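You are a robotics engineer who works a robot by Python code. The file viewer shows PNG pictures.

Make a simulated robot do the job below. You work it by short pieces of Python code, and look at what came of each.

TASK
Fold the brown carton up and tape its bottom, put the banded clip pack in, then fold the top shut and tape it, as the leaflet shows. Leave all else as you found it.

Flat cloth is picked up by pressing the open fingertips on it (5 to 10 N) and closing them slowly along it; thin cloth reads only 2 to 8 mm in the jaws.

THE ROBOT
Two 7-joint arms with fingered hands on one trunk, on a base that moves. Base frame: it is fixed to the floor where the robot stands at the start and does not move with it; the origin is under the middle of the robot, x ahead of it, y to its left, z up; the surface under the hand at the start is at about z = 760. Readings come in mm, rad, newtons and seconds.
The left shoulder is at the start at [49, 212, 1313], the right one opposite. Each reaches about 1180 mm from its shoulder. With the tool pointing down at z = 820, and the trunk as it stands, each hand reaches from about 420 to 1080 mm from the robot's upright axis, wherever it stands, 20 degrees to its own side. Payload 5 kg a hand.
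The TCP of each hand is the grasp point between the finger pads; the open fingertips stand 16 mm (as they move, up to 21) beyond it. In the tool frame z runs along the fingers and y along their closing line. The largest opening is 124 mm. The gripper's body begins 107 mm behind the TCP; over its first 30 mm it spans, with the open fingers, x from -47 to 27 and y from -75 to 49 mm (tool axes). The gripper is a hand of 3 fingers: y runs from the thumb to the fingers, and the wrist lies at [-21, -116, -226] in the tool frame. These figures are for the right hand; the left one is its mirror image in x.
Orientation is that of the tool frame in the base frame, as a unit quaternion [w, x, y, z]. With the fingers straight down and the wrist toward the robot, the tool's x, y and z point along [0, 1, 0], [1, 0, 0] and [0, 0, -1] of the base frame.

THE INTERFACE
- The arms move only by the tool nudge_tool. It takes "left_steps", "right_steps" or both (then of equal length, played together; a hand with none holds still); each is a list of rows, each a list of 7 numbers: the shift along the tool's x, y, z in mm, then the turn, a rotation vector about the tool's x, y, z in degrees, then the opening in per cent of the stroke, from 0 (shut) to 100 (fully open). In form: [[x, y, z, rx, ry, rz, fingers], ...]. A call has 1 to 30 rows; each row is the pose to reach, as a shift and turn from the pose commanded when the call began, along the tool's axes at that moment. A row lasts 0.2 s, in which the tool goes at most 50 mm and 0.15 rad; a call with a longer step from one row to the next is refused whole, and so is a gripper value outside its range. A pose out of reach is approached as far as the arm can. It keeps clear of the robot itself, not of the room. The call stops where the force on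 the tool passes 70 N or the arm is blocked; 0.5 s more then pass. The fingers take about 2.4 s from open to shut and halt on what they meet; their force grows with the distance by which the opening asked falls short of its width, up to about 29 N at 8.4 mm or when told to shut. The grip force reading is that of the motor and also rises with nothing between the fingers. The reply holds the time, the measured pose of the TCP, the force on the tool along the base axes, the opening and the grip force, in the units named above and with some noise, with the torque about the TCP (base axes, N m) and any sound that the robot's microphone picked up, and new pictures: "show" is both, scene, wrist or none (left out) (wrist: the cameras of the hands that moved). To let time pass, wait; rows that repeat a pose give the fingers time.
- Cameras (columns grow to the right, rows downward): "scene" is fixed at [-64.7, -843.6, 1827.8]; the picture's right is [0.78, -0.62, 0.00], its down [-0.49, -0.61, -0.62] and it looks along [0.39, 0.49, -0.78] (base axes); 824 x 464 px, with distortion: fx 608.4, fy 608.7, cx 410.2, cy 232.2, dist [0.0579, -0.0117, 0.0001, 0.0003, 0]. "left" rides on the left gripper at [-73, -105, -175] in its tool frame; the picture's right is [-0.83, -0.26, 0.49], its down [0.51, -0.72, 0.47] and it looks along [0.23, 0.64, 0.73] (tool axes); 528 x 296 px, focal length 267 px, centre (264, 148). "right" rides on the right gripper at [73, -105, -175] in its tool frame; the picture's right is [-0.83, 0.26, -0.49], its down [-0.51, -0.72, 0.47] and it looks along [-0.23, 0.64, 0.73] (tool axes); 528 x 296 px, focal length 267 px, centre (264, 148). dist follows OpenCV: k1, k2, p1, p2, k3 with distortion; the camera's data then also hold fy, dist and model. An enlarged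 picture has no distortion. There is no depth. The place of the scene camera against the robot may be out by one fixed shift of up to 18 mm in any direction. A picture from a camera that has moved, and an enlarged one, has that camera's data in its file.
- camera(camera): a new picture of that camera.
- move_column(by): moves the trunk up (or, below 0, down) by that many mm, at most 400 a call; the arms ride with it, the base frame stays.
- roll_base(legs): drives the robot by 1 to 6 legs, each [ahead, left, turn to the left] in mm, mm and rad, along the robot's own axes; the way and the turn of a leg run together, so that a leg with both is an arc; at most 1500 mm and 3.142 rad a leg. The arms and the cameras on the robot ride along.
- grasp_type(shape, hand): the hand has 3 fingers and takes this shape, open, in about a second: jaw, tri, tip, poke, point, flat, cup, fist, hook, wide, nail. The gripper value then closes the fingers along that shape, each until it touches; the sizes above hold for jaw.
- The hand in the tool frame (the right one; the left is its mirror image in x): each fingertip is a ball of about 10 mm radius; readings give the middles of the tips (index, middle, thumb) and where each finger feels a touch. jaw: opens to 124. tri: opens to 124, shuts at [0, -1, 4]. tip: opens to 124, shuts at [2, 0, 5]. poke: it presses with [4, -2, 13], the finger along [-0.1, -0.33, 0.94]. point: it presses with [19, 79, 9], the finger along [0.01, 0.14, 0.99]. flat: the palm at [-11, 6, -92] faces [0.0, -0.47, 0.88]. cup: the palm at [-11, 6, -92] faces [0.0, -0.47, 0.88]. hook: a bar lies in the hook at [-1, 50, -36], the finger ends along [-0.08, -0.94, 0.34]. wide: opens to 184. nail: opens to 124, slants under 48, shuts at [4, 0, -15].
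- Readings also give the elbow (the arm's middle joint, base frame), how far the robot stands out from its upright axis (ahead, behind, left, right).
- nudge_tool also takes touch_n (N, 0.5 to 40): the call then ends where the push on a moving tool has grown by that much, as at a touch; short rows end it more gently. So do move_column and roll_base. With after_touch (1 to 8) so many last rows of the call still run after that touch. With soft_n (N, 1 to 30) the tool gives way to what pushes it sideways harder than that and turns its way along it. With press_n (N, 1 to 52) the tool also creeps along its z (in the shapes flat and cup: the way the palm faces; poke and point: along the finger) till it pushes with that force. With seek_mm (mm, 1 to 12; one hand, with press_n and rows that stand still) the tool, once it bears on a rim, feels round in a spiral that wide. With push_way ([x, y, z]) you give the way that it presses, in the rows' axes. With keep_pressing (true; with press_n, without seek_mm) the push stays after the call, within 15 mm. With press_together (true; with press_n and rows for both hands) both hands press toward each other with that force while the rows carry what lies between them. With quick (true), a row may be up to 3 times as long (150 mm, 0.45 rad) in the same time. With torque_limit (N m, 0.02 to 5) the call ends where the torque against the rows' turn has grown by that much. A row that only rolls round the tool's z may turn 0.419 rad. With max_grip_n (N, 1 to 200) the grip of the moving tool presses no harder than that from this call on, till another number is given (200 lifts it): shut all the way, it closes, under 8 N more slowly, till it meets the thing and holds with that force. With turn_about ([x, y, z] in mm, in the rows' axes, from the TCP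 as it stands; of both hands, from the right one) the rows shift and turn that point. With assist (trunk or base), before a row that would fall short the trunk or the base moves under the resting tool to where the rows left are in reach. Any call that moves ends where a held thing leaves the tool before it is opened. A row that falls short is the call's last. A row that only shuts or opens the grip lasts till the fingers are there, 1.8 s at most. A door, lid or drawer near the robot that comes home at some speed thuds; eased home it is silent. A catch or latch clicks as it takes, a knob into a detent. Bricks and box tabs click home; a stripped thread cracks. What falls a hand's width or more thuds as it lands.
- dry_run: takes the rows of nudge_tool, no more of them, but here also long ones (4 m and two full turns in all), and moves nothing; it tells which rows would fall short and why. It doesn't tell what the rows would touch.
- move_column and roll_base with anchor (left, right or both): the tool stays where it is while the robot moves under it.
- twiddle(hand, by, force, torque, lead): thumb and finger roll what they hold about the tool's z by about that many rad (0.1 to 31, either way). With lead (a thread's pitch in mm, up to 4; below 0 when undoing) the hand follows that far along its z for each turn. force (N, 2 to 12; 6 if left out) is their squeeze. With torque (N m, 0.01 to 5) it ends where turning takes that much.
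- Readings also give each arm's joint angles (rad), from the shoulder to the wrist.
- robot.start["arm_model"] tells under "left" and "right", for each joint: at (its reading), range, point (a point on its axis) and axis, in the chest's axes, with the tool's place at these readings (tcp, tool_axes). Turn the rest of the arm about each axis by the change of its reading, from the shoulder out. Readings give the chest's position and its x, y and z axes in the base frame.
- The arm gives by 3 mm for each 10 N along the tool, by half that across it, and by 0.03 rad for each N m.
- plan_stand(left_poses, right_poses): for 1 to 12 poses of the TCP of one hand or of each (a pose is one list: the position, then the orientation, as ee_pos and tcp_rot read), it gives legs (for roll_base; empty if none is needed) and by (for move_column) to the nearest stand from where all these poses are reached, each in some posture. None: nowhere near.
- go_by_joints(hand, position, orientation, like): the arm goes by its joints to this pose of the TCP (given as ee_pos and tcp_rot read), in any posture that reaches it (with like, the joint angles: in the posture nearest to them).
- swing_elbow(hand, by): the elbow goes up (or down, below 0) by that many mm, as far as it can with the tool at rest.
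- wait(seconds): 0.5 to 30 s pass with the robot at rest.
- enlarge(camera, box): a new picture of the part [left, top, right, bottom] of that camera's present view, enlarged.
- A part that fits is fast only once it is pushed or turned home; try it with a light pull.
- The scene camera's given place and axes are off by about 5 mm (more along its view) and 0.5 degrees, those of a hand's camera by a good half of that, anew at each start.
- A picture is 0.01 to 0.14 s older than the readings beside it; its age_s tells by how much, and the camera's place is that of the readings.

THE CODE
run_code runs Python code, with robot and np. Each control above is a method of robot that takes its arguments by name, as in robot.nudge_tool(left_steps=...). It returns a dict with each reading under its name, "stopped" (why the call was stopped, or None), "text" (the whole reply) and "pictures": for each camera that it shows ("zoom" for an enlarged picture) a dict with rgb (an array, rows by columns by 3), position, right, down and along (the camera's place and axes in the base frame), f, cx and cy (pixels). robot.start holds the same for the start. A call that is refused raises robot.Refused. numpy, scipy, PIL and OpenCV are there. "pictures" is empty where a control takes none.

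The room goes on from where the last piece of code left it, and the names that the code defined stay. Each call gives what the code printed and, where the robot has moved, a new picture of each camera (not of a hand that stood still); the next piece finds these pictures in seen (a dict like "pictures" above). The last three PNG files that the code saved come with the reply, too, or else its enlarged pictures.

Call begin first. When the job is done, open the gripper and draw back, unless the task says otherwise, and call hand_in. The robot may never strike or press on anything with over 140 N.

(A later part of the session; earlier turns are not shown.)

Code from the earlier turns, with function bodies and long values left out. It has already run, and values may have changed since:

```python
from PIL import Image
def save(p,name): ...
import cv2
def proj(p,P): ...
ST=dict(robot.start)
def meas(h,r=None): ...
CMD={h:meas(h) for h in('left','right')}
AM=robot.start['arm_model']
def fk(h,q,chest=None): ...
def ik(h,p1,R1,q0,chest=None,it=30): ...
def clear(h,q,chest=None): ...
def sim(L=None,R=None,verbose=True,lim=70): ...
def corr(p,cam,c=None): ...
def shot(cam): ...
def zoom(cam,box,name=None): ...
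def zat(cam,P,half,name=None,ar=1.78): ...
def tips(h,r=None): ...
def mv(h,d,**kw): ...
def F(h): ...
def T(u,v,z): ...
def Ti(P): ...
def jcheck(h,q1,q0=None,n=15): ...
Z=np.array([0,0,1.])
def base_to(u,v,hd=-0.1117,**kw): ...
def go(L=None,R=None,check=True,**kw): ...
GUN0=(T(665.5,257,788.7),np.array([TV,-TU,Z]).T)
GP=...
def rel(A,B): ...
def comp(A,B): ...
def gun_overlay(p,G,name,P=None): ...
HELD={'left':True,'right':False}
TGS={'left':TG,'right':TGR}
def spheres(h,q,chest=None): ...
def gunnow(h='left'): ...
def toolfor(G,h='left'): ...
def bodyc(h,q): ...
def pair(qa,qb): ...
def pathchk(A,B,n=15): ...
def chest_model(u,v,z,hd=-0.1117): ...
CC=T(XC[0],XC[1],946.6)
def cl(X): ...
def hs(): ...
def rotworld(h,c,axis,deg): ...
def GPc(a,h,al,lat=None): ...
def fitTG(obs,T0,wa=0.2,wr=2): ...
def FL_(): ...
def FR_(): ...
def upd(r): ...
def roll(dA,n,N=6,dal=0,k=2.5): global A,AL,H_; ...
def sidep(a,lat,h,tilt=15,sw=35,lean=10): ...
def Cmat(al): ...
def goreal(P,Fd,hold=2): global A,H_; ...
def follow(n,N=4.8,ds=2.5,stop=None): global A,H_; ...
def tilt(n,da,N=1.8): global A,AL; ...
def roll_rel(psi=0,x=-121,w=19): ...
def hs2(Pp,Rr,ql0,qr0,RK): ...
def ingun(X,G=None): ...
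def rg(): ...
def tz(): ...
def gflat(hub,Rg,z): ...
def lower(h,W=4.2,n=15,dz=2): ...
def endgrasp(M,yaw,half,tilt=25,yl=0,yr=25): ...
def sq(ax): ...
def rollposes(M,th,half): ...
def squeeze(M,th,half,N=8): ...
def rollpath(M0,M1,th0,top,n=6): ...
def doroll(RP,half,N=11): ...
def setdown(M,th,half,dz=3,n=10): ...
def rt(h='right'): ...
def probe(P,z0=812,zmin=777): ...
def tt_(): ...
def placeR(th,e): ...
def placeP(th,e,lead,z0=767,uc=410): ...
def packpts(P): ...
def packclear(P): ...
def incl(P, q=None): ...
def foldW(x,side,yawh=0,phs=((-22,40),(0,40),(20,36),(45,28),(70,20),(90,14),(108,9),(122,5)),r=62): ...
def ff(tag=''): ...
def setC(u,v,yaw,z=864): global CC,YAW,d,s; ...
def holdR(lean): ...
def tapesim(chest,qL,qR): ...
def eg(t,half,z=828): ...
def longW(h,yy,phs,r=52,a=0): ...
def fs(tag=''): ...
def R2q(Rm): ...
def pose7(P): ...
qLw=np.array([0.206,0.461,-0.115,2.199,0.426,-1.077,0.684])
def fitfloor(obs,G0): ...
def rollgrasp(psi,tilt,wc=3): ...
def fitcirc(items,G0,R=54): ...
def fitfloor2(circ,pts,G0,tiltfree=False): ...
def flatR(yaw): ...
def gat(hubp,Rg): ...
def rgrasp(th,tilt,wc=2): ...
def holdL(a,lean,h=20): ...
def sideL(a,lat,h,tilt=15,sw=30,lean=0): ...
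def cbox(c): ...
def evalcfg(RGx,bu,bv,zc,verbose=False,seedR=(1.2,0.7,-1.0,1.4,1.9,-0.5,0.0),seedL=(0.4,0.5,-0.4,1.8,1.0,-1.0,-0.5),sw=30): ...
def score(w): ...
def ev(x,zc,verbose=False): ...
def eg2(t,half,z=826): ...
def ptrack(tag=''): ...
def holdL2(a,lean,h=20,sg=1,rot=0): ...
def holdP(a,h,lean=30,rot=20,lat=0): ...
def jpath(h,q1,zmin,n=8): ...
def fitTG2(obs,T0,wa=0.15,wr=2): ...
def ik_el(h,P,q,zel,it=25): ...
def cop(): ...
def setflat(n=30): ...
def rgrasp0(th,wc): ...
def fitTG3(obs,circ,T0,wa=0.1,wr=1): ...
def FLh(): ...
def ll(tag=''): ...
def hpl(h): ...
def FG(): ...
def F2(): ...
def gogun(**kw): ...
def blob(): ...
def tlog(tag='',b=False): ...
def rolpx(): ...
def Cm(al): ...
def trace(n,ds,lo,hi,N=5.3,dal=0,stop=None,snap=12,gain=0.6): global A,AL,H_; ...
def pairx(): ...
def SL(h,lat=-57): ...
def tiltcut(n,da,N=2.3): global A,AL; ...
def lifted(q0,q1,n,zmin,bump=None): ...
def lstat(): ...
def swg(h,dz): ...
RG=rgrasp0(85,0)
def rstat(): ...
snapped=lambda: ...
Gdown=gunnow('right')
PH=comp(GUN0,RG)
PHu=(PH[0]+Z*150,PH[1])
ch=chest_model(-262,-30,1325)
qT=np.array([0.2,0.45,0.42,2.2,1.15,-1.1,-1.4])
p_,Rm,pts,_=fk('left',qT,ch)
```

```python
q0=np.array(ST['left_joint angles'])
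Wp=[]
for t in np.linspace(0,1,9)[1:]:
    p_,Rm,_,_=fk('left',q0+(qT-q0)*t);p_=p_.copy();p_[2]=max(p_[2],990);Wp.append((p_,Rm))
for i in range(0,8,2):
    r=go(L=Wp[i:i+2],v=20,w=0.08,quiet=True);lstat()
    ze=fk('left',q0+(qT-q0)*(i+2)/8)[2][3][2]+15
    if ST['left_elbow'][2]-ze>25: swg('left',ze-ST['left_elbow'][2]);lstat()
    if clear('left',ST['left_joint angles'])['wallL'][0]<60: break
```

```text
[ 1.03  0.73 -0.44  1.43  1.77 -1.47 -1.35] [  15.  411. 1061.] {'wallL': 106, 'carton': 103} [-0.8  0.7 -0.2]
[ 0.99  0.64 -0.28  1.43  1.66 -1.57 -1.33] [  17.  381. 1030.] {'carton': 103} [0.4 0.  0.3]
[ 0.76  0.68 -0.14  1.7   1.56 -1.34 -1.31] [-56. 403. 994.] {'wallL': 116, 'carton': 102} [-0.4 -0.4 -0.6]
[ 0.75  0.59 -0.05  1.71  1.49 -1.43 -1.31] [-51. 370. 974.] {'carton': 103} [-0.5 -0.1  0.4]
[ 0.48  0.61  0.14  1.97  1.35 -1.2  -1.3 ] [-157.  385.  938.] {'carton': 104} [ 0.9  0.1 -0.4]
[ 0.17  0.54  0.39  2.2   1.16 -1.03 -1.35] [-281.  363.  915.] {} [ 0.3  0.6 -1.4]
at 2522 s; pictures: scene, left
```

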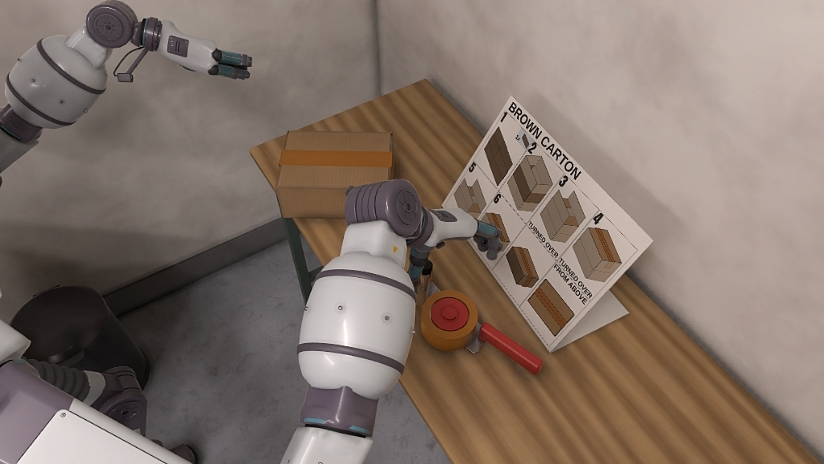

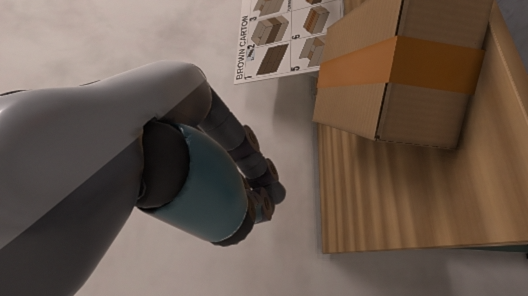

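```python
pb=zoom('scene',[0,260,330,464],'a.png')
im=np.asarray(pb['rgb']).astype(float);im=np.clip(im*1.8,0,255).astype('uint8')
for v in (100,150,200,250,300):
    l=np.array([T(u,v,0) for u in(-500,0)]);pp=proj(pb,l).round().astype(np.int32);cv2.polylines(im,[pp],False,(0,255,0),1,cv2.LINE_AA);cv2.putText(im,str(v),tuple(int(x) for x in pp[1]),0,0.4,(0,255,0))
for u in (-400,-300,-200,-100):
    l=np.array([T(u,v,0) for v in(0,300)]);pp=proj(pb,l).round().astype(np.int32);cv2.polylines(im,[pp],False,(0,255,255),1,cv2.LINE_AA);cv2.putText(im,str(u),tuple(int(x) for x in pp[1]),0,0.4,(0,255,255))
Image.fromarray(im).save('b.png')
print(robot.start['text'][:1500])
```

```text
time: 0.0
left_ee_pos: [687.1, -99.7, 934.6]
left_tcp_rot: [0.0, 0.707, 0.707, 0.0]
left_contact_force: [0.6, -0.1, 0.2]
left_wrist_torque: [0.02, 0.0, -0.03]
left_width: 123.8
left_grip_force: 0.1
left_shape: jaw
left_fingertips: [[-9.5, 70.3, 4.0], [17.1, 70.9, 4.9], [0.5, -72.1, 2.5]]
left_joint angles: [1.459, 0.368, -1.377, 1.838, 0.532, -1.571, 1.361]
left_elbow: [462.9, 350.0, 1120.0]
right_ee_pos: [427.6, -651.9, 884.9]
right_tcp_rot: [0.0, 0.707, 0.707, 0.0]
right_contact_force: [0.7, 0.1, 0.6]
right_wrist_torque: [0.04, -0.03, 0.01]
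right_width: 123.8
right_grip_force: 0.0
right_shape: jaw
right_fingertips: [[9.6, 70.2, 3.2], [-16.4, 71.8, 4.1], [-0.2, -72.3, 2.2]]
right_joint angles: [-0.246, 0.771, 0.759, 1.972, 1.093, -1.169, -0.199]
right_elbow: [-109.6, -564.8, 1025.1]
trunk travel left (down, up): [-500.0, 63.0]
robot x, y, heading: [-2.6, -3.3, 0.0]
stands out: [782.0, 260.0, 426.0, 737.0]
chest position: [30.3, -0.2, 1319.3]
chest axes: [[0.9425, 0.0, -0.3343], [0.0, 1.0, 0.0], [0.3343, 0.0, 0.9425]]
at 2522 s; pictures: a.png, b.png
```

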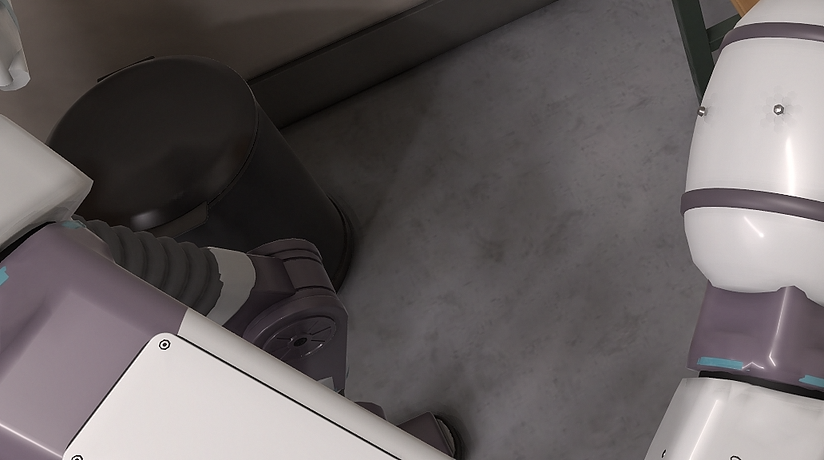

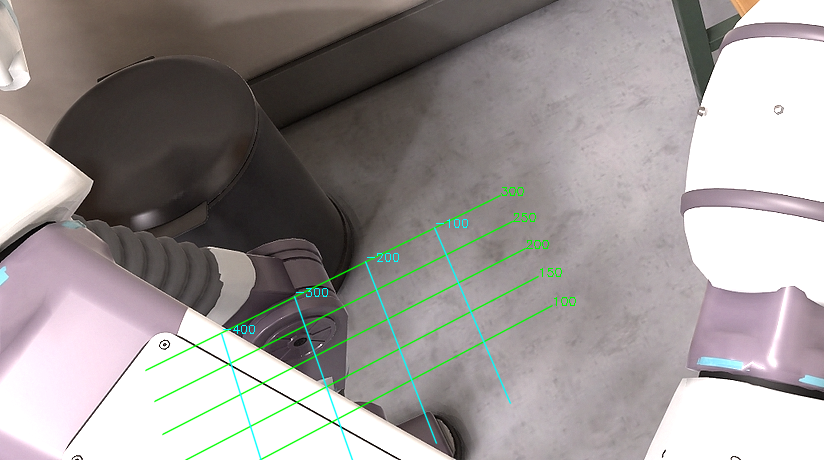

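```python
r=base_to(-263,-40);lstat();rstat();print(r.get('heard'))
pz=zat('scene',T(410,-420,790),75,'a.png');pr=shot('right');save(pr,'b.png')
for k in ['rol','face',(-299,-16,17)]:
    X=Gdown[0]+Gdown[1]@np.array(GP[k] if isinstance(k,str) else k,float);print(k,proj(pz,X).round(),proj(pr,X).round())
```

```text
base [-274.  -67.    0.] [-279.6, -36.5, -0.112] stopped in leg 1: the robot was blocked (the scanner: something stands in the base's way); the commanded pose is now the measured one [-256.5, -37.9, 1324.8]
[ 0.17  0.54  0.38  2.2   1.16 -1.03 -1.35] [-262.  402.  919.] {'wallL': 111} [ 1.  -0.7  0.6]
[ 1.01  0.85 -0.75  1.98  0.53 -1.45  0.71] [  -0. -621. 1076.] [ 432.8 -335.7  948.4] {} [ 0.4  0.2 -0.7] 139.6 0.1 None
None
rol [[316.   8.]] [[139. 191.]]
face [[381. 163.]] [[219. 270.]]
(-299, -16, 17) [[659. 329.]] [[327. 271.]]
at 2526 s; pictures: scene, right, left, a.png, b.png
```

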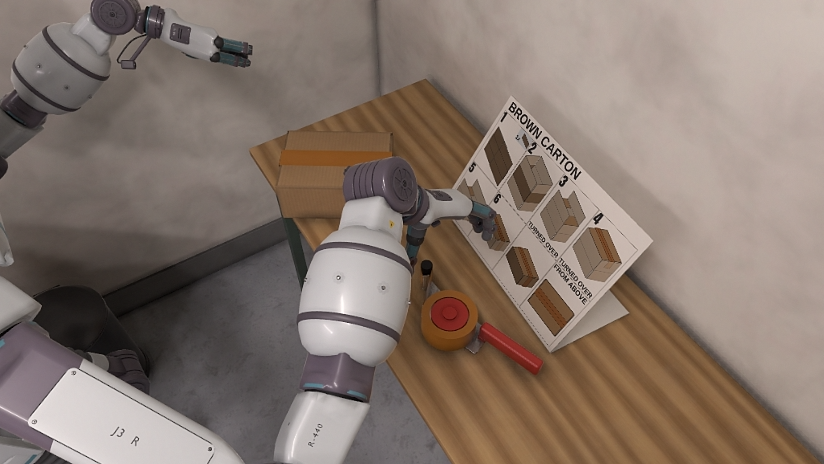

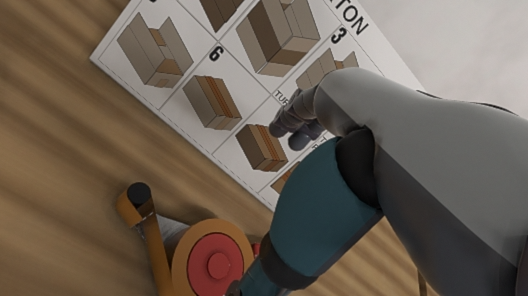

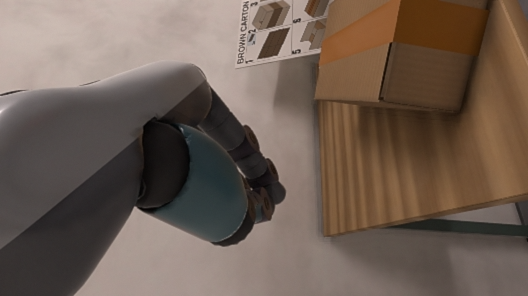

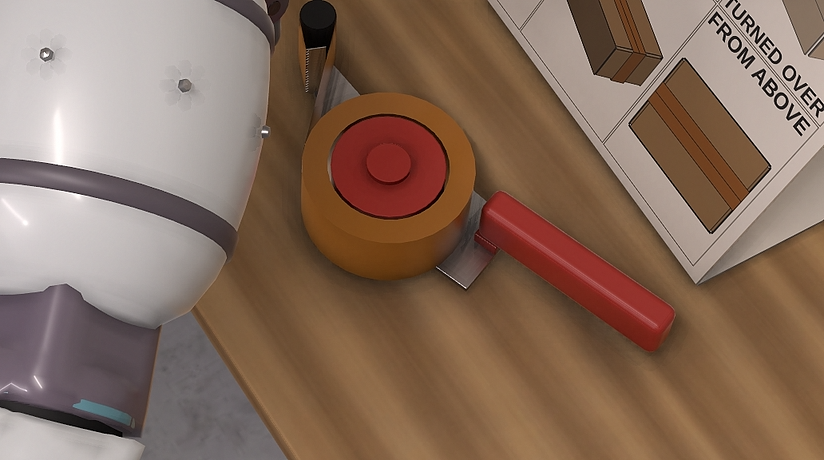

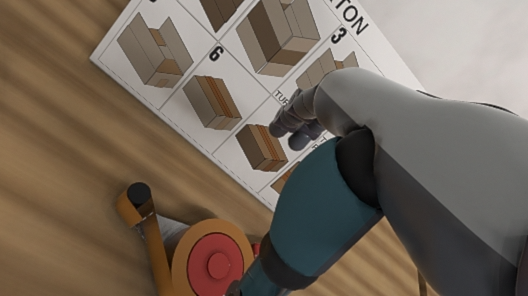

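```python
r=base_to(-230,-70);lstat();rstat();print(r.get('heard'))
pr=shot('right');save(pr,'b.png')
print(proj(pr,Gdown[0]+Gdown[1]@np.array(GP['rol'],float)))
for nm,P in(('down',PH),('up',PHu),('park',comp(Gdown,RG))):
    q,e=ik('right',*P,np.array(ST['right_joint angles']),it=120);c=clear('right',q)
    print(nm,q.round(2),round(e,1),Ti(fk('right',q)[2][3]).round(),{k:(round(x[0]),x[1]) for k,x in c.items() if x[0]<80},pair(ST['left_joint angles'],q))
```

```text
base [-236.  -69.    0.] [-242.1, -42.5, -0.112] None [-215.1, -45.0, 1324.6]
[ 0.17  0.54  0.38  2.2   1.16 -1.03 -1.35] [-217.  399.  912.] {'wallL': 113} [-0.1 -0.1 -0.7]
[ 1.01  0.85 -0.75  1.98  0.53 -1.45  0.71] [  44. -623. 1075.] [ 473.9 -336.8  950.3] {'leaf': (88, 'tip')} [-0.3  0.3  0.4] 139.6 0.1 None
None
[[109.912 226.993]]
down [ 1.24 -0.15 -1.01  0.88  0.13 -1.2   1.02] 0.0 [ 193. -180. 1047.] {'table': (22, 'tip'), 'carton': (-11, 'tip')} (141, 'tip', 'cam')
up [ 1.35 -0.1  -0.97  1.1   0.23 -1.45  0.98] 0.0 [ 225. -201. 1091.] {'carton': (65, 'tip')} (159, 'knuckle', 'cam')
park [ 0.69  0.98 -0.72  1.95  0.49 -1.05  0.82] 0.0 [ -63. -664. 1060.] {'table': (29, 'tip'), 'leaf': (69, 'tip')} (529, 'knuckle', 'cam')
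at 2527 s; pictures: scene, right, left, b.png
```

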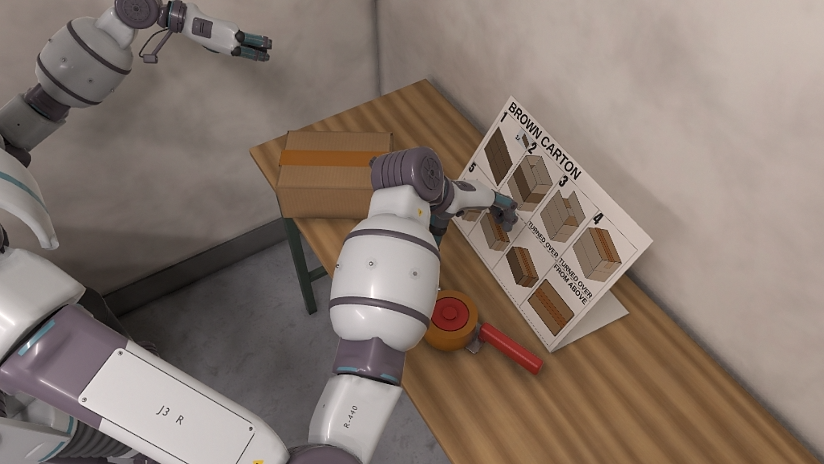

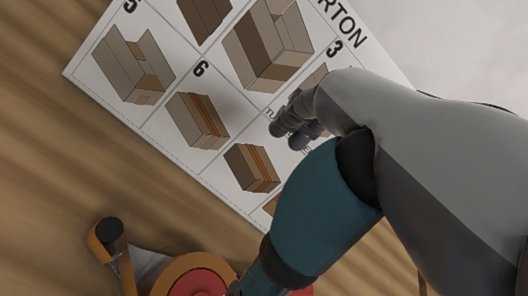

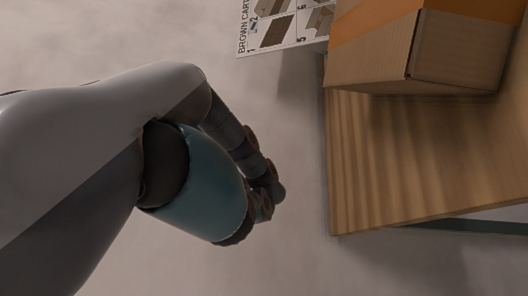

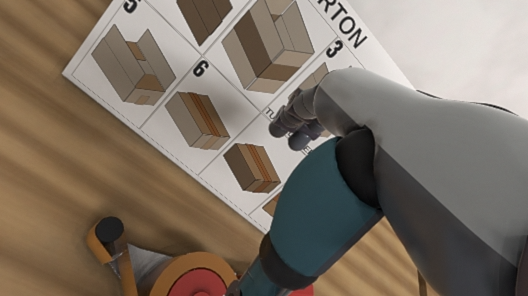

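```python
G00=gat(T(*Ti(Gdown[0]+Gdown[1]@[-116,42,0])[:2],788.7),flatR(96))
GPARK=fitfloor([(pz,'rol',318,15),(pz,'face',388.5,167),(pz,(-299,-16,17),664,327),(pr,'rol',109,229)],G00)
PG=comp(GPARK,RG)
go(R=[(PG[0]+Z*140,PG[1],76),(PG[0]+Z*60,PG[1],76)],v=20,w=0.06,quiet=True);rstat()
pr=zoom('right',[60,100,400,296]);gun_overlay(pr,GPARK,'a.png')
TGS['right']=rel(PG,GPARK);HELD['right']=True
WAY=[toolfor(gat(T(*x),flatR(y)),'right') for x,y in[((410,-385,960),95),((440,-150,965),92),((520,120,965),90),((623.5,141,940),90),((623.5,141,805),90)]]
sim(R=WAY,L=[CMD['left'][:2]],lim=100);HELD['right']=False
st=corr(robot.start['pictures']['scene'],'scene');im=np.asarray(st['rgb']).astype('uint8').copy()
gun_overlay(st,GUN0,'b.png')
```

```text
[-0.7 -0.4  1.7] [1.1 1.2 1.8 0.6]
[ 0.73  1.01 -0.67  2.    0.6  -1.11  0.75] [ -56. -677. 1078.] [ 414.5 -382.2  852.1] {'table': (81, 'tip'), 'leaf': (90, 'tip')} [-0.2  0.1  0.1] 139.6 0.0 None
left rows 38 err 0.0 q [ 0.17  0.53  0.39  2.21  1.16 -1.03 -1.34] elbow [-174.  420.  913.] {}
right rows 38 err 0.0 q [ 1.27 -0.12 -1.07  0.93  0.19 -1.23  1.06] elbow [ 182. -213. 1057.] {'wallB': (95, 'tip', 31), 'table': (-15, 'roll', 37), 'leaf': (68, 'handle', 30), 'carton': (-11, 'tip', 35)}
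arm-arm (88, 'knuckle', 'cam', 26)
at 2529 s; pictures: scene, right, a.png, b.png
```

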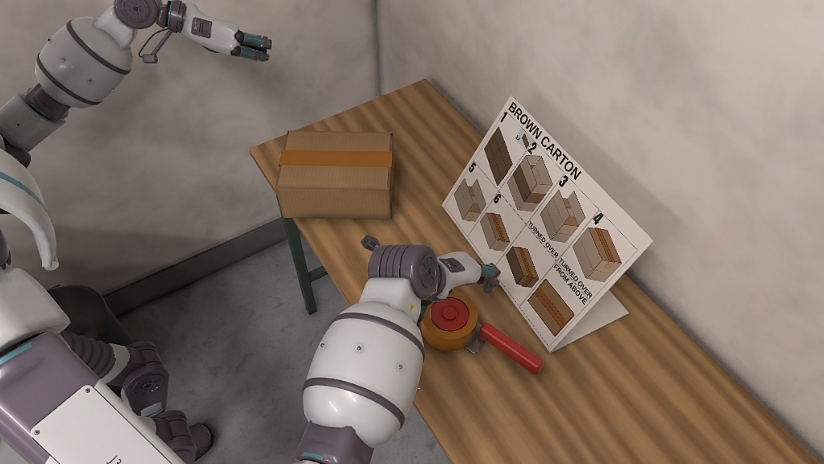

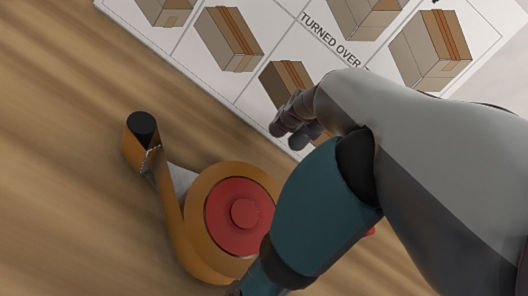

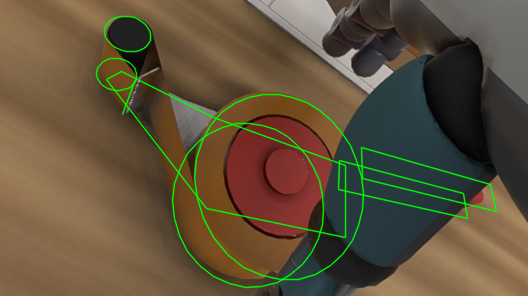

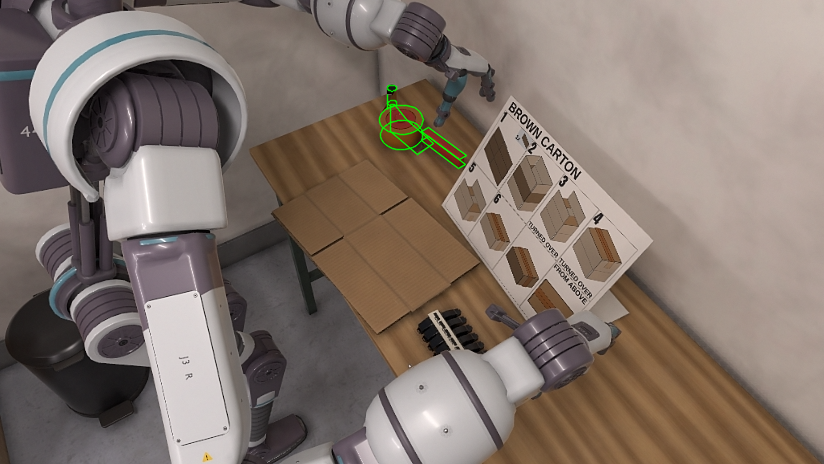

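```python
r=go(R=(PG[0],PG[1],76),v=6,w=0.04,hold=2,quiet=True,touch_n=5,check=False);print(r['stopped']);rstat()
if not r['stopped']:
    r=go(R=(PG[0],PG[1],64),hold=3,quiet=True,check=False);rstat()
    r=go(R=(PG[0],PG[1],0),hold=3,quiet=True,check=False);rstat()
    print([ingun(t,GPARK) for t in tips('right')])
    TGS['right']=rel(meas('right'),GPARK);HELD['right']=True
    pr=zoom('right',[100,40,360,296]);gun_overlay(pr,gunnow('right'),'a.png')
```

```text
None
[ 0.68  0.96 -0.69  1.92  0.53 -1.03  0.74] [ -61. -658. 1055.] [ 415.  -381.1  791.9] {'table': (20, 'tip'), 'leaf': (61, 'tip')} [-0.2 -0.  -0.1] 139.6 0.1 None
[ 0.68  0.96 -0.69  1.92  0.53 -1.03  0.75] [ -64. -663. 1053.] [ 414.8 -380.3  793.1] {'table': (18, 'tip'), 'leaf': (67, 'tip')} [0.3 0.3 1.3] 122.2 5.1 [[8.4, 50.9, -20.3], None, [0.7, -54.5, -20.3]]
[ 0.67  0.96 -0.69  1.92  0.53 -1.03  0.75] [ -64. -663. 1053.] [ 414.4 -381.4  792. ] {'table': (16, 'tip'), 'leaf': (76, 'tip')} [-1.2  0.3  3. ] 110.8 28.9 [[8.9, 53.1, -21.0], [-14.2, 53.1, 6.3], [-0.1, -50.8, -19.7]]
[array([-111.3,  -26.4,   -2.5]), array([-134.7,  -19.3,   -3.2]), array([-109.6,  101.6,   -1.7])]
at 2535 s; pictures: scene, right, a.png
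```

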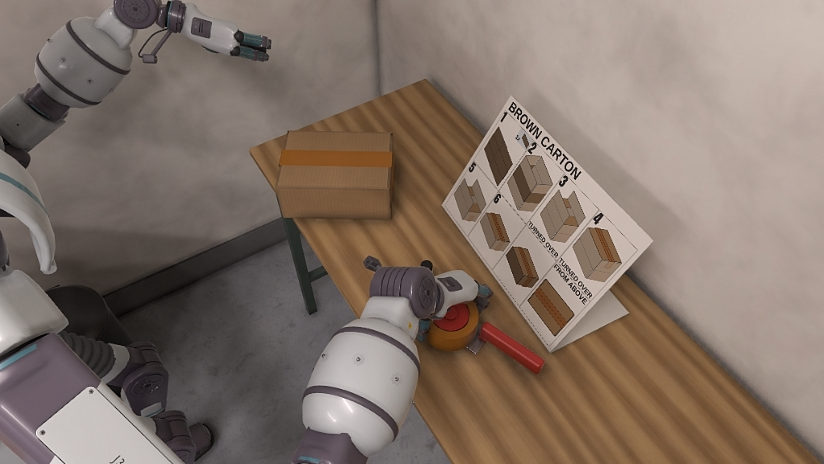

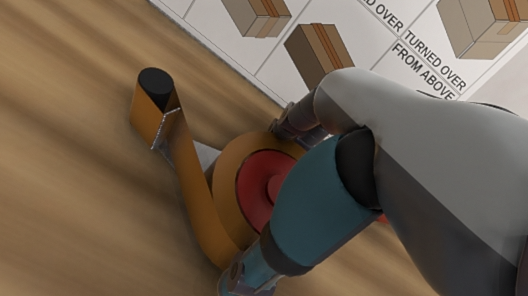

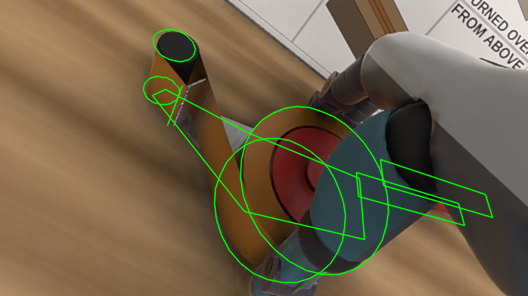

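```python
r=go(R=(PG[0]+Z*25,PG[1]),v=8,hold=3,quiet=True,check=False);rstat()
print([ingun(t,gunnow('right')) for t in tips('right')])
pr=zoom('right',[100,40,360,296]);gun_overlay(pr,gunnow('right'),'a.png')
```

```text
[ 0.7   0.99 -0.69  1.96  0.56 -1.06  0.75] [ -59. -667. 1066.] [ 413.1 -382.4  816.5] {'table': (-6, 'roll'), 'leaf': (59, 'handle')} [ 0.2 -0.  -4.1] 112.8 29.2 [[8.2, 53.3, -18.5], [-13.7, 52.3, 6.0], [0.2, -50.9, -20.2]]
[array([-110.8,  -27.1,   -1.7]), array([-134.7,  -19.3,   -3.2]), array([-109. ,  102.8,   -0.7])]
at 2537 s; pictures: scene, right, a.png
```

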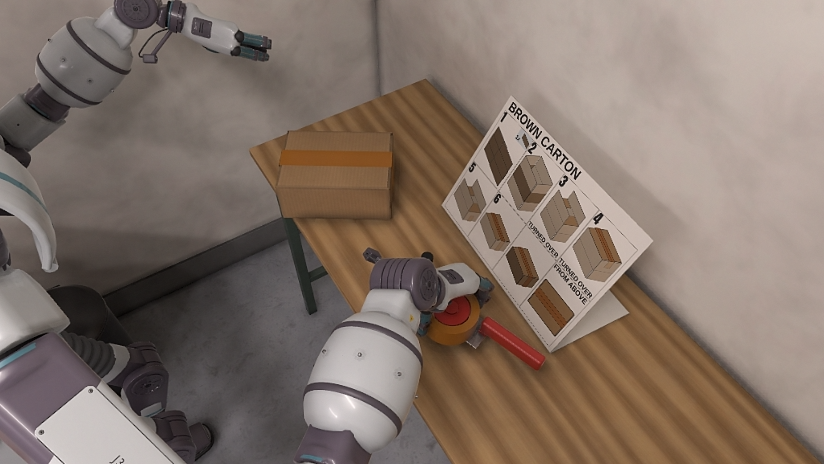

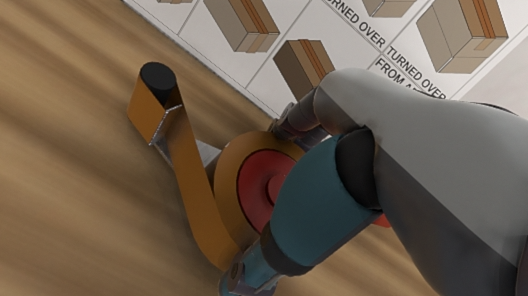

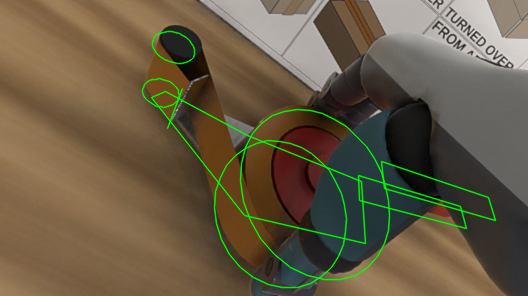

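```python
print(blob())
for i in range(2):
    upd(robot.wait(seconds=1.0));print(blob(),ST['right_touch'],ST['right_width'],F('right').round(1))
```

```text
[176, 66, 106, 128]
[176, 66, 107, 129] [[8.6, 53.5, -19.2], [-13.4, 53.5, 5.6], [0.1, -50.4, -19.4]] 113.0 [ 0.1 -0.1 -4. ]
[176, 66, 107, 129] [[8.8, 52.4, -19.1], [-14.3, 53.6, 6.2], [-0.8, -51.1, -20.7]] 113.0 [ 0.2  0.  -3.9]
at 2539 s; pictures: scene, 2377_zoom.png, 2379_zoom.png, 2381_zoom.png
```

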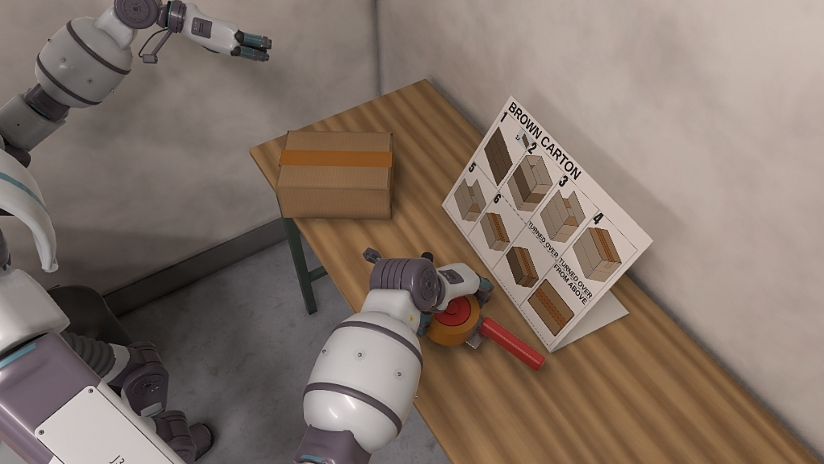

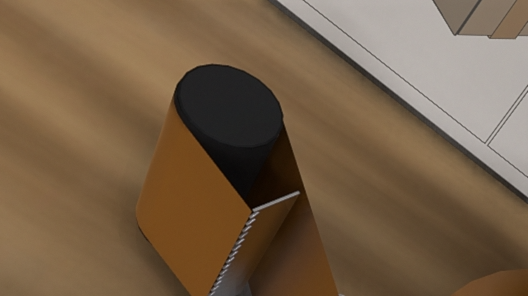

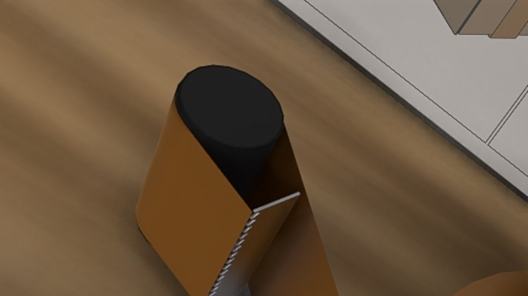

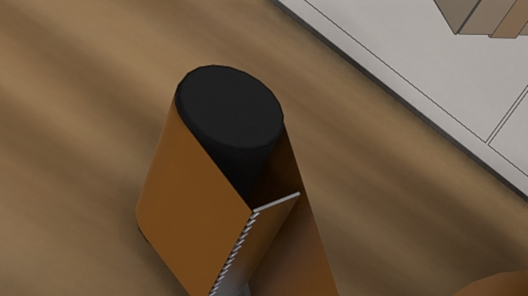

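```python
WAY=[toolfor(gat(T(*x),flatR(y)),'right') for x,y in[((410,-385,955),95),((440,-150,960),92),((520,120,960),90),((623.5,141,940),90),((623.5,141,850),90)]]
r=go(R=WAY[:2],v=22,w=0.06,quiet=True);rstat();print(blob())
if not r['stopped'] and ST['right_grip_force']>24:
    r=go(R=WAY[2:4],v=22,w=0.06,quiet=True);rstat();print(pairx())
G=gunnow('right');ps=zat('scene',G[0]+G[1]@[-150,10,0],60);gun_overlay(ps,G,'a.png')
```

```text
[ 1.06  0.56 -0.85  2.04  0.41 -1.67  0.98] [ 111. -516. 1023.] [ 444.6 -146.9  960.1] {'carton': (52, 'roll')} [ 0.7  0.8 -4.1] 112.5 28.9 [[7.7, 53.2, -18.7], [-13.9, 52.1, 5.9], [-0.4, -50.9, -19.6]]
[183, 57, 109, 144]
[ 1.44 -0.05 -1.14  1.09  0.39 -1.41  1.08] [ 244. -222. 1124.] [625.8 143.3 941.2] {'leaf': (69, 'handle'), 'carton': (38, 'roll')} [ 0.1  0.6 -3.7] 113.2 29.2 [[7.6, 50.0, -17.4], [-13.2, 50.9, 6.8], [0.2, -51.8, -19.5]]
(131, 'fj', 'cam')
at 2547 s; pictures: scene, right, a.png
```

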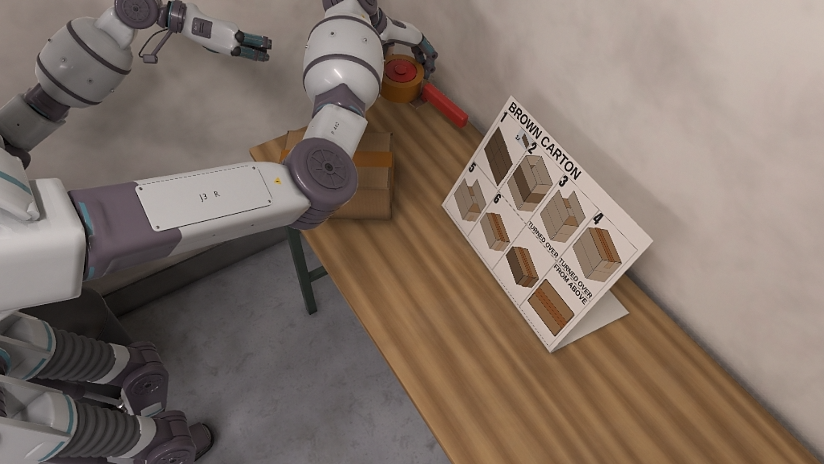

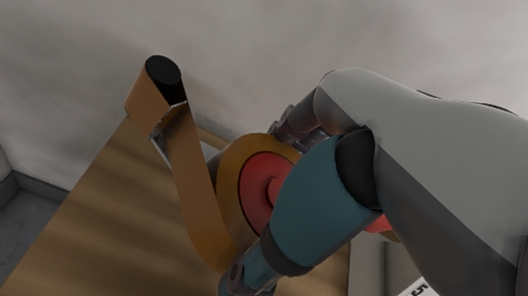

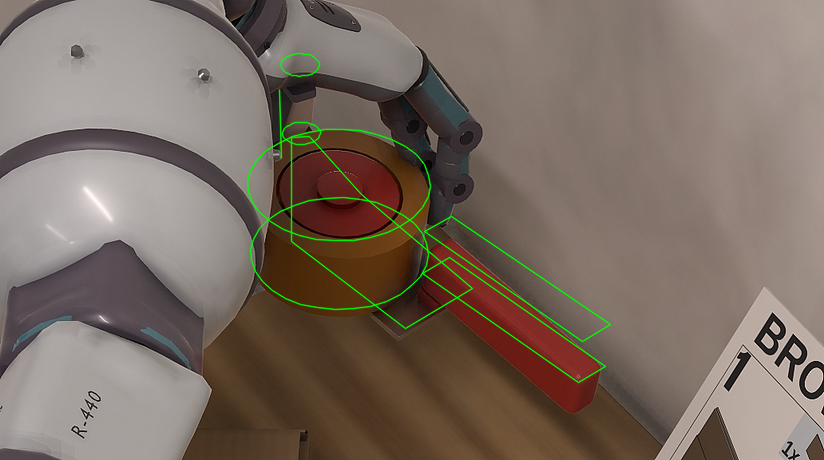

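```python
M=meas('right');pw=zoom('right',[115,40,275,190]);save(pw,'a.png');save(ps,'b.png')
for k in['rol','teeth','teethb']: print(k,proj(pw,G[0]+G[1]@np.array(GP[k],float)).round())
```

```text
rol [[180.  73.]]
teeth [[193. 143.]]
teethb [[168. 214.]]
at 2547 s; pictures: a.png, b.png
```

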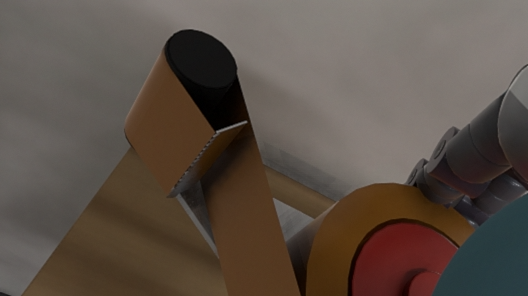

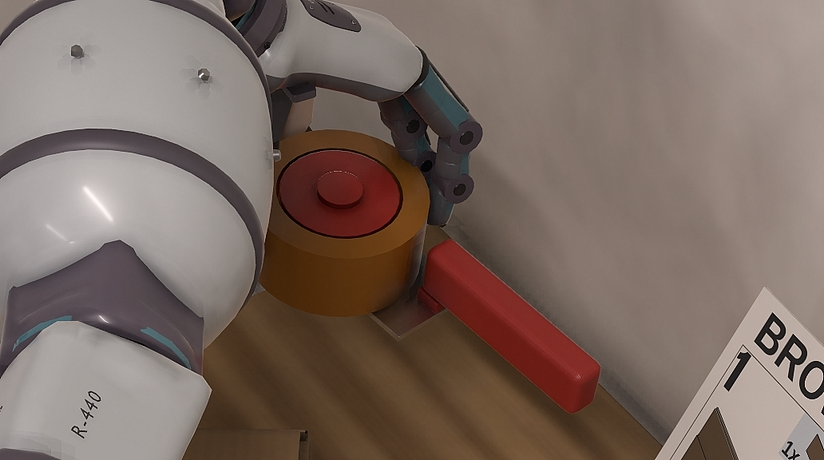

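```python
TGn=fitTG3([(M,pw,'rol',201,58),(M,pw,'teeth',214,131),(M,pw,'teethb',170,196),(M,ps,'face',340,193),(M,ps,'prear',400,338),(M,ps,(-299,-16,17),587,372)],[(M,pw,307,285),(M,pw,322,222),(M,pw,380,183)],TGS['right'])
TGS['right']=TGn;G=gunnow('right');gun_overlay(ps,G,'a.png');print(G[1][:,2].round(3))
P1=toolfor(gat(T(623.5,141,925),flatR(90)),'right');P2=toolfor(gat(T(623.5,141,788.7+18),flatR(90)),'right')
Q=sim(R=[P1,P2],L=[CMD['left'][:2]],lim=100)
qe=Q['right'][-1]
# true clearance to the turned carton
def dcart(c):
    x=cl(c);return np.linalg.norm([max(abs(x[0])-123,0),max(abs(x[1])-87,0),max(x[2]-3,0)])
print(sorted((round(dcart(c)-r_),n) for n,c,r_ in spheres('right',qe))[:4])
```

```text
roller shift [-1.7 -2.1 10.1] hub [-0.9  1.1 -1.4] rot [ 1.6 -6.3 -1.7] res [0.6 0.9 1.1 3.  4.2 1.2] [-0.2  0.4  0.4]
[ 0.022 -0.109  0.994]
left rows 7 err 0.0 q [ 0.17  0.53  0.38  2.21  1.16 -1.03 -1.34] elbow [-174.  421.  913.] {}
right rows 7 err 0.0 q [ 1.36 -0.13 -1.26  0.87  0.28 -1.23  1.1 ] elbow [ 200. -209. 1088.] {'table': (-13, 'roll', 6), 'leaf': (69, 'handle', 0), 'carton': (2, 'tip', 6)}
arm-arm (126, 'tip', 'cam', 4)
[(47, 'roll'), (48, 'gplate'), (65, 'tip'), (76, 'palm')]
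at 2547 s; pictures: a.png
```

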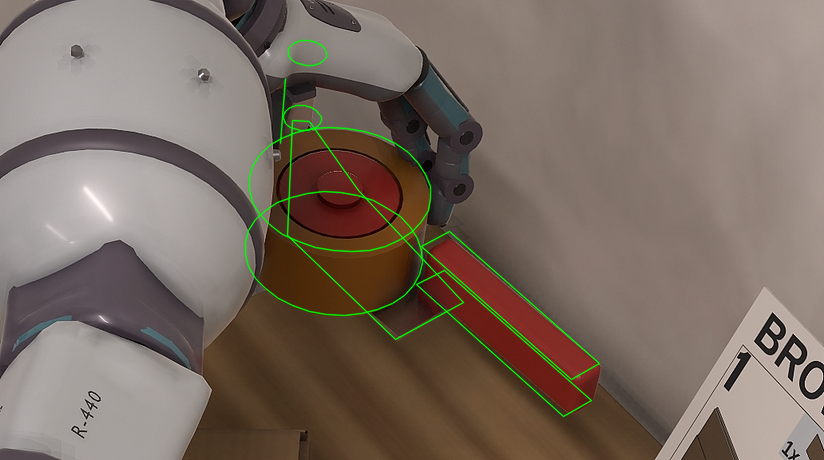

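```python
r=go(R=[P1,P2],v=15,w=0.05,hold=2,quiet=True);rstat()
if not r['stopped'] and abs(F('right')[2]+4.1)<1.5:
    r=mv('right',-Z*24,v=2,touch_n=1.5,quiet=True,check=False)
    ok=setflat(25);print(ok);rstat()
G=gunnow('right');ps=zat('scene',G[0]+G[1]@[-150,10,0],60);gun_overlay(ps,GUN0,'a.png')
```

```text
[ 1.47 -0.11 -1.51  0.86  0.49 -1.18  1.22] [ 243. -195. 1129.] [627.9 142.3 807.8] {'table': (-15, 'roll'), 'leaf': (88, 'handle'), 'carton': (3, 'tip')} [ 0.2  0.2 -4.4] 112.9 28.6 [[8.9, 50.4, -17.2], [-14.1, 49.6, 6.2], [0.4, -53.4, -18.8]]
STOPPED: stopped in row 6 (right hand): the force on the tool changed by as much as was asked; the commanded pose now lies on the row's line, as far along as t
right p [637.6  70.4 800.3] z [ 0.02 -0.11 -0.99] y [ 0.99 -0.16  0.03] F [ 0.3 -0.3 -2.9] T [-0.02, 0.01, 0.0] w 119.1 g 28.5 err [-1.1 -1.7 13.1] touch [[685.9, 72.1, 817.0], None, [581.0, 81.1, 818.3]]
0 N 1.3 cop  hub z 795.8
1 N 1.9 cop [-181.7   27.6] hub z 794.1
2 N 7.4 cop [-124.    47.7] hub z 794.4
True
[ 1.47 -0.13 -1.53  0.83  0.49 -1.17  1.22] [ 240. -183. 1128.] [627.1 141.8 798.8] {'table': (-25, 'roll'), 'leaf': (90, 'handle'), 'carton': (1, 'tip')} [0.9 0.5 3.2] 110.5 29.5 [[8.1, 46.4, -15.5], None, [-0.3, -57.4, -15.8]]
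at 2553 s; pictures: scene, right, a.png
```

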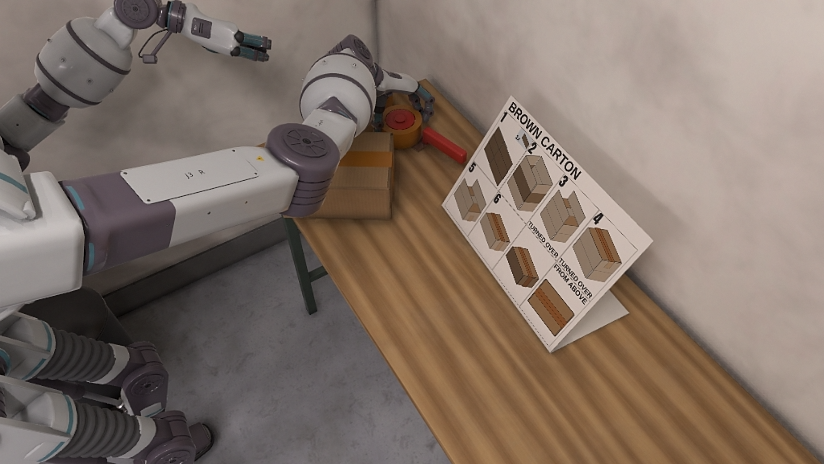

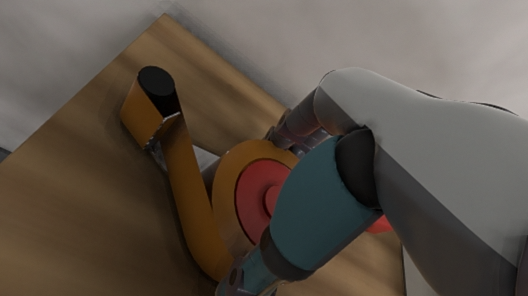

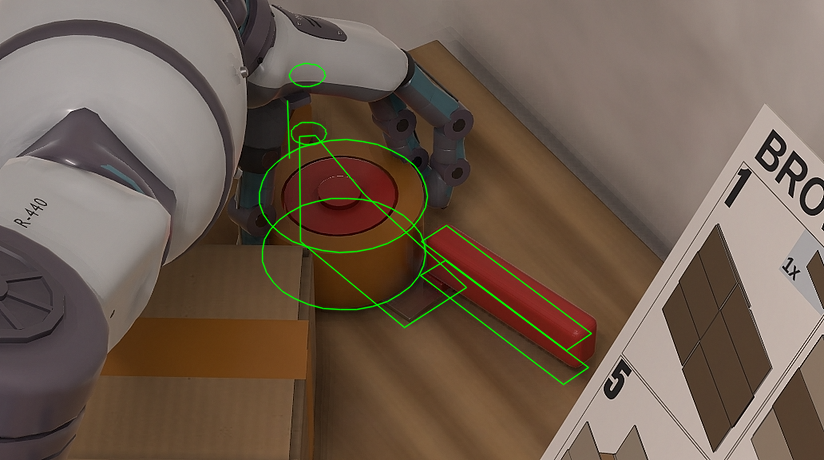

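```python
P=CMD['right']
for g in(60,68,76):
    go(R=(P[0]+Z*0.7,P[1],g),hold=2,quiet=True,check=False);print(g,ST['right_width'],F('right').round(1),ST.get('right_touch'),ST.get('heard'))
HELD['right']=False
r=go(R=(P[0]+Z*50,P[1],76),v=8,quiet=True,check=False,touch_n=3);rstat()
if not r['stopped']:
    go(R=(P[0]+Z*170,P[1],76),v=20,quiet=True,check=False);rstat()
ps=zat('scene',GUN0[0]+GUN0[1]@[-150,10,0],60);gun_overlay(ps,GUN0,'a.png')
```

```text
60 107.3 [-0.3  0.2  1.6] [[7.4, 49.9, -14.1], None, [0.2, -53.8, -17.0]] None
68 126.7 [0.1 0.1 0.4] None None
76 136.1 [0.  0.1 0.1] None None
[ 1.51 -0.09 -1.49  0.92  0.5  -1.25  1.2 ] [ 252. -202. 1147.] [628.2 142.8 849.4] {'wallB': (92, 'tip'), 'table': (75, 'tip'), 'carton': (-11, 'tip')} [-0.2 -0.5 -0.7] 136.1 0.2 None
[ 1.66 -0.04 -1.49  1.07  0.64 -1.38  1.2 ] [ 277. -225. 1211.] [626.9 141.3 968.1] {'wallB': (92, 'tip'), 'carton': (85, 'tip')} [-0.5 -0.1 -0.5] 136.1 0.1 None
at 2562 s; pictures: scene, right, a.png
```

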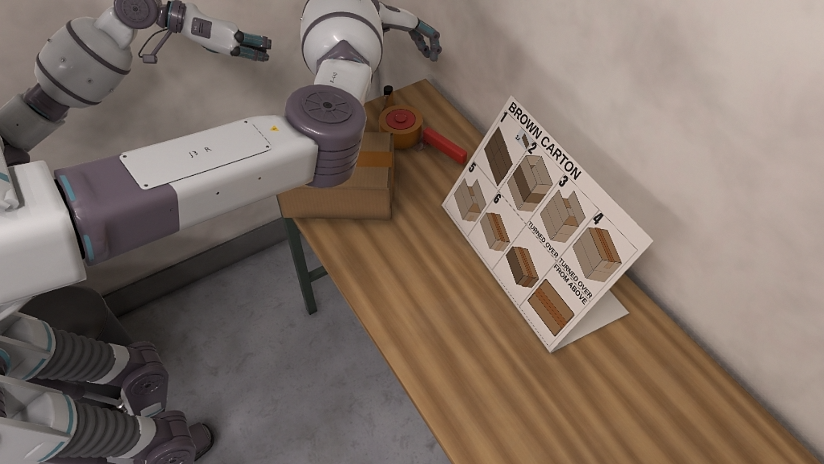

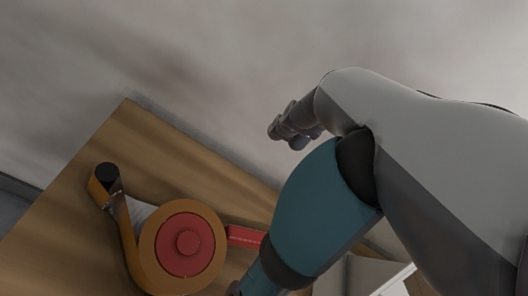

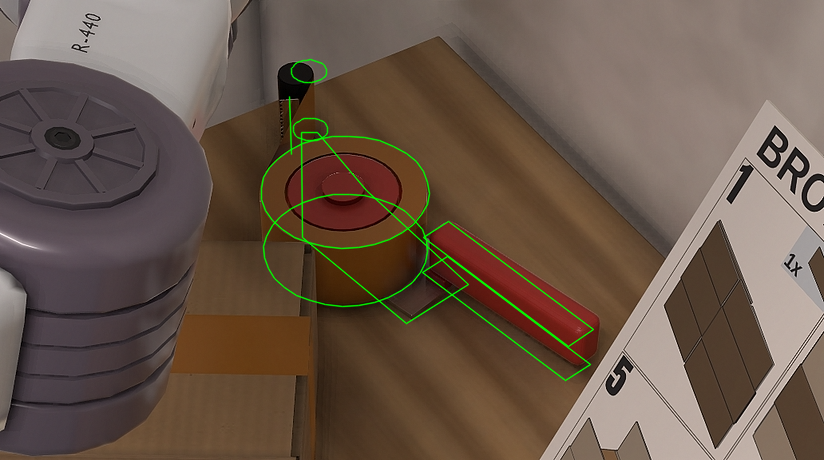

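```python
Rm=CMD['right'][1]
Wb=[(T(540,100,985),Rm),(T(450,-120,985),Rm),(T(380,-330,985),Rm)]
r=go(R=Wb[:2],v=25,quiet=True);rstat()
if ST['right_elbow'][2]>1150: swg('right',1090-ST['right_elbow'][2])
r=go(R=Wb[2:],v=25,quiet=True);rstat()
zat('scene',CC-Z*30,45,'a.png')
zoom('left',[290,0,528,134],'b.png')
sc=shot('scene');a=np.asarray(sc['rgb']).astype(float);b=np.asarray(robot.start['pictures']['scene']['rgb']).astype(float)
Image.fromarray(((a+b)/2).astype('uint8')).resize((1236,696),Image.LANCZOS).save('c.png')
```

```text
[ 1.61  0.63 -1.49  2.    0.63 -1.58  1.37] [ 204. -531. 1207.] [ 451.1 -118.5  985.5] {} [-0.3  0.1 -0.2] 136.1 0.1 None
[ 1.13  1.06 -0.97  2.25  0.58 -1.49  1.05] [  12. -684. 1155.] [ 382.  -328.7  982.6] {} [-1.4  0.   0.3] 136.1 0.1 None
at 2569 s; pictures: scene, right, a.png, b.png, c.png
```

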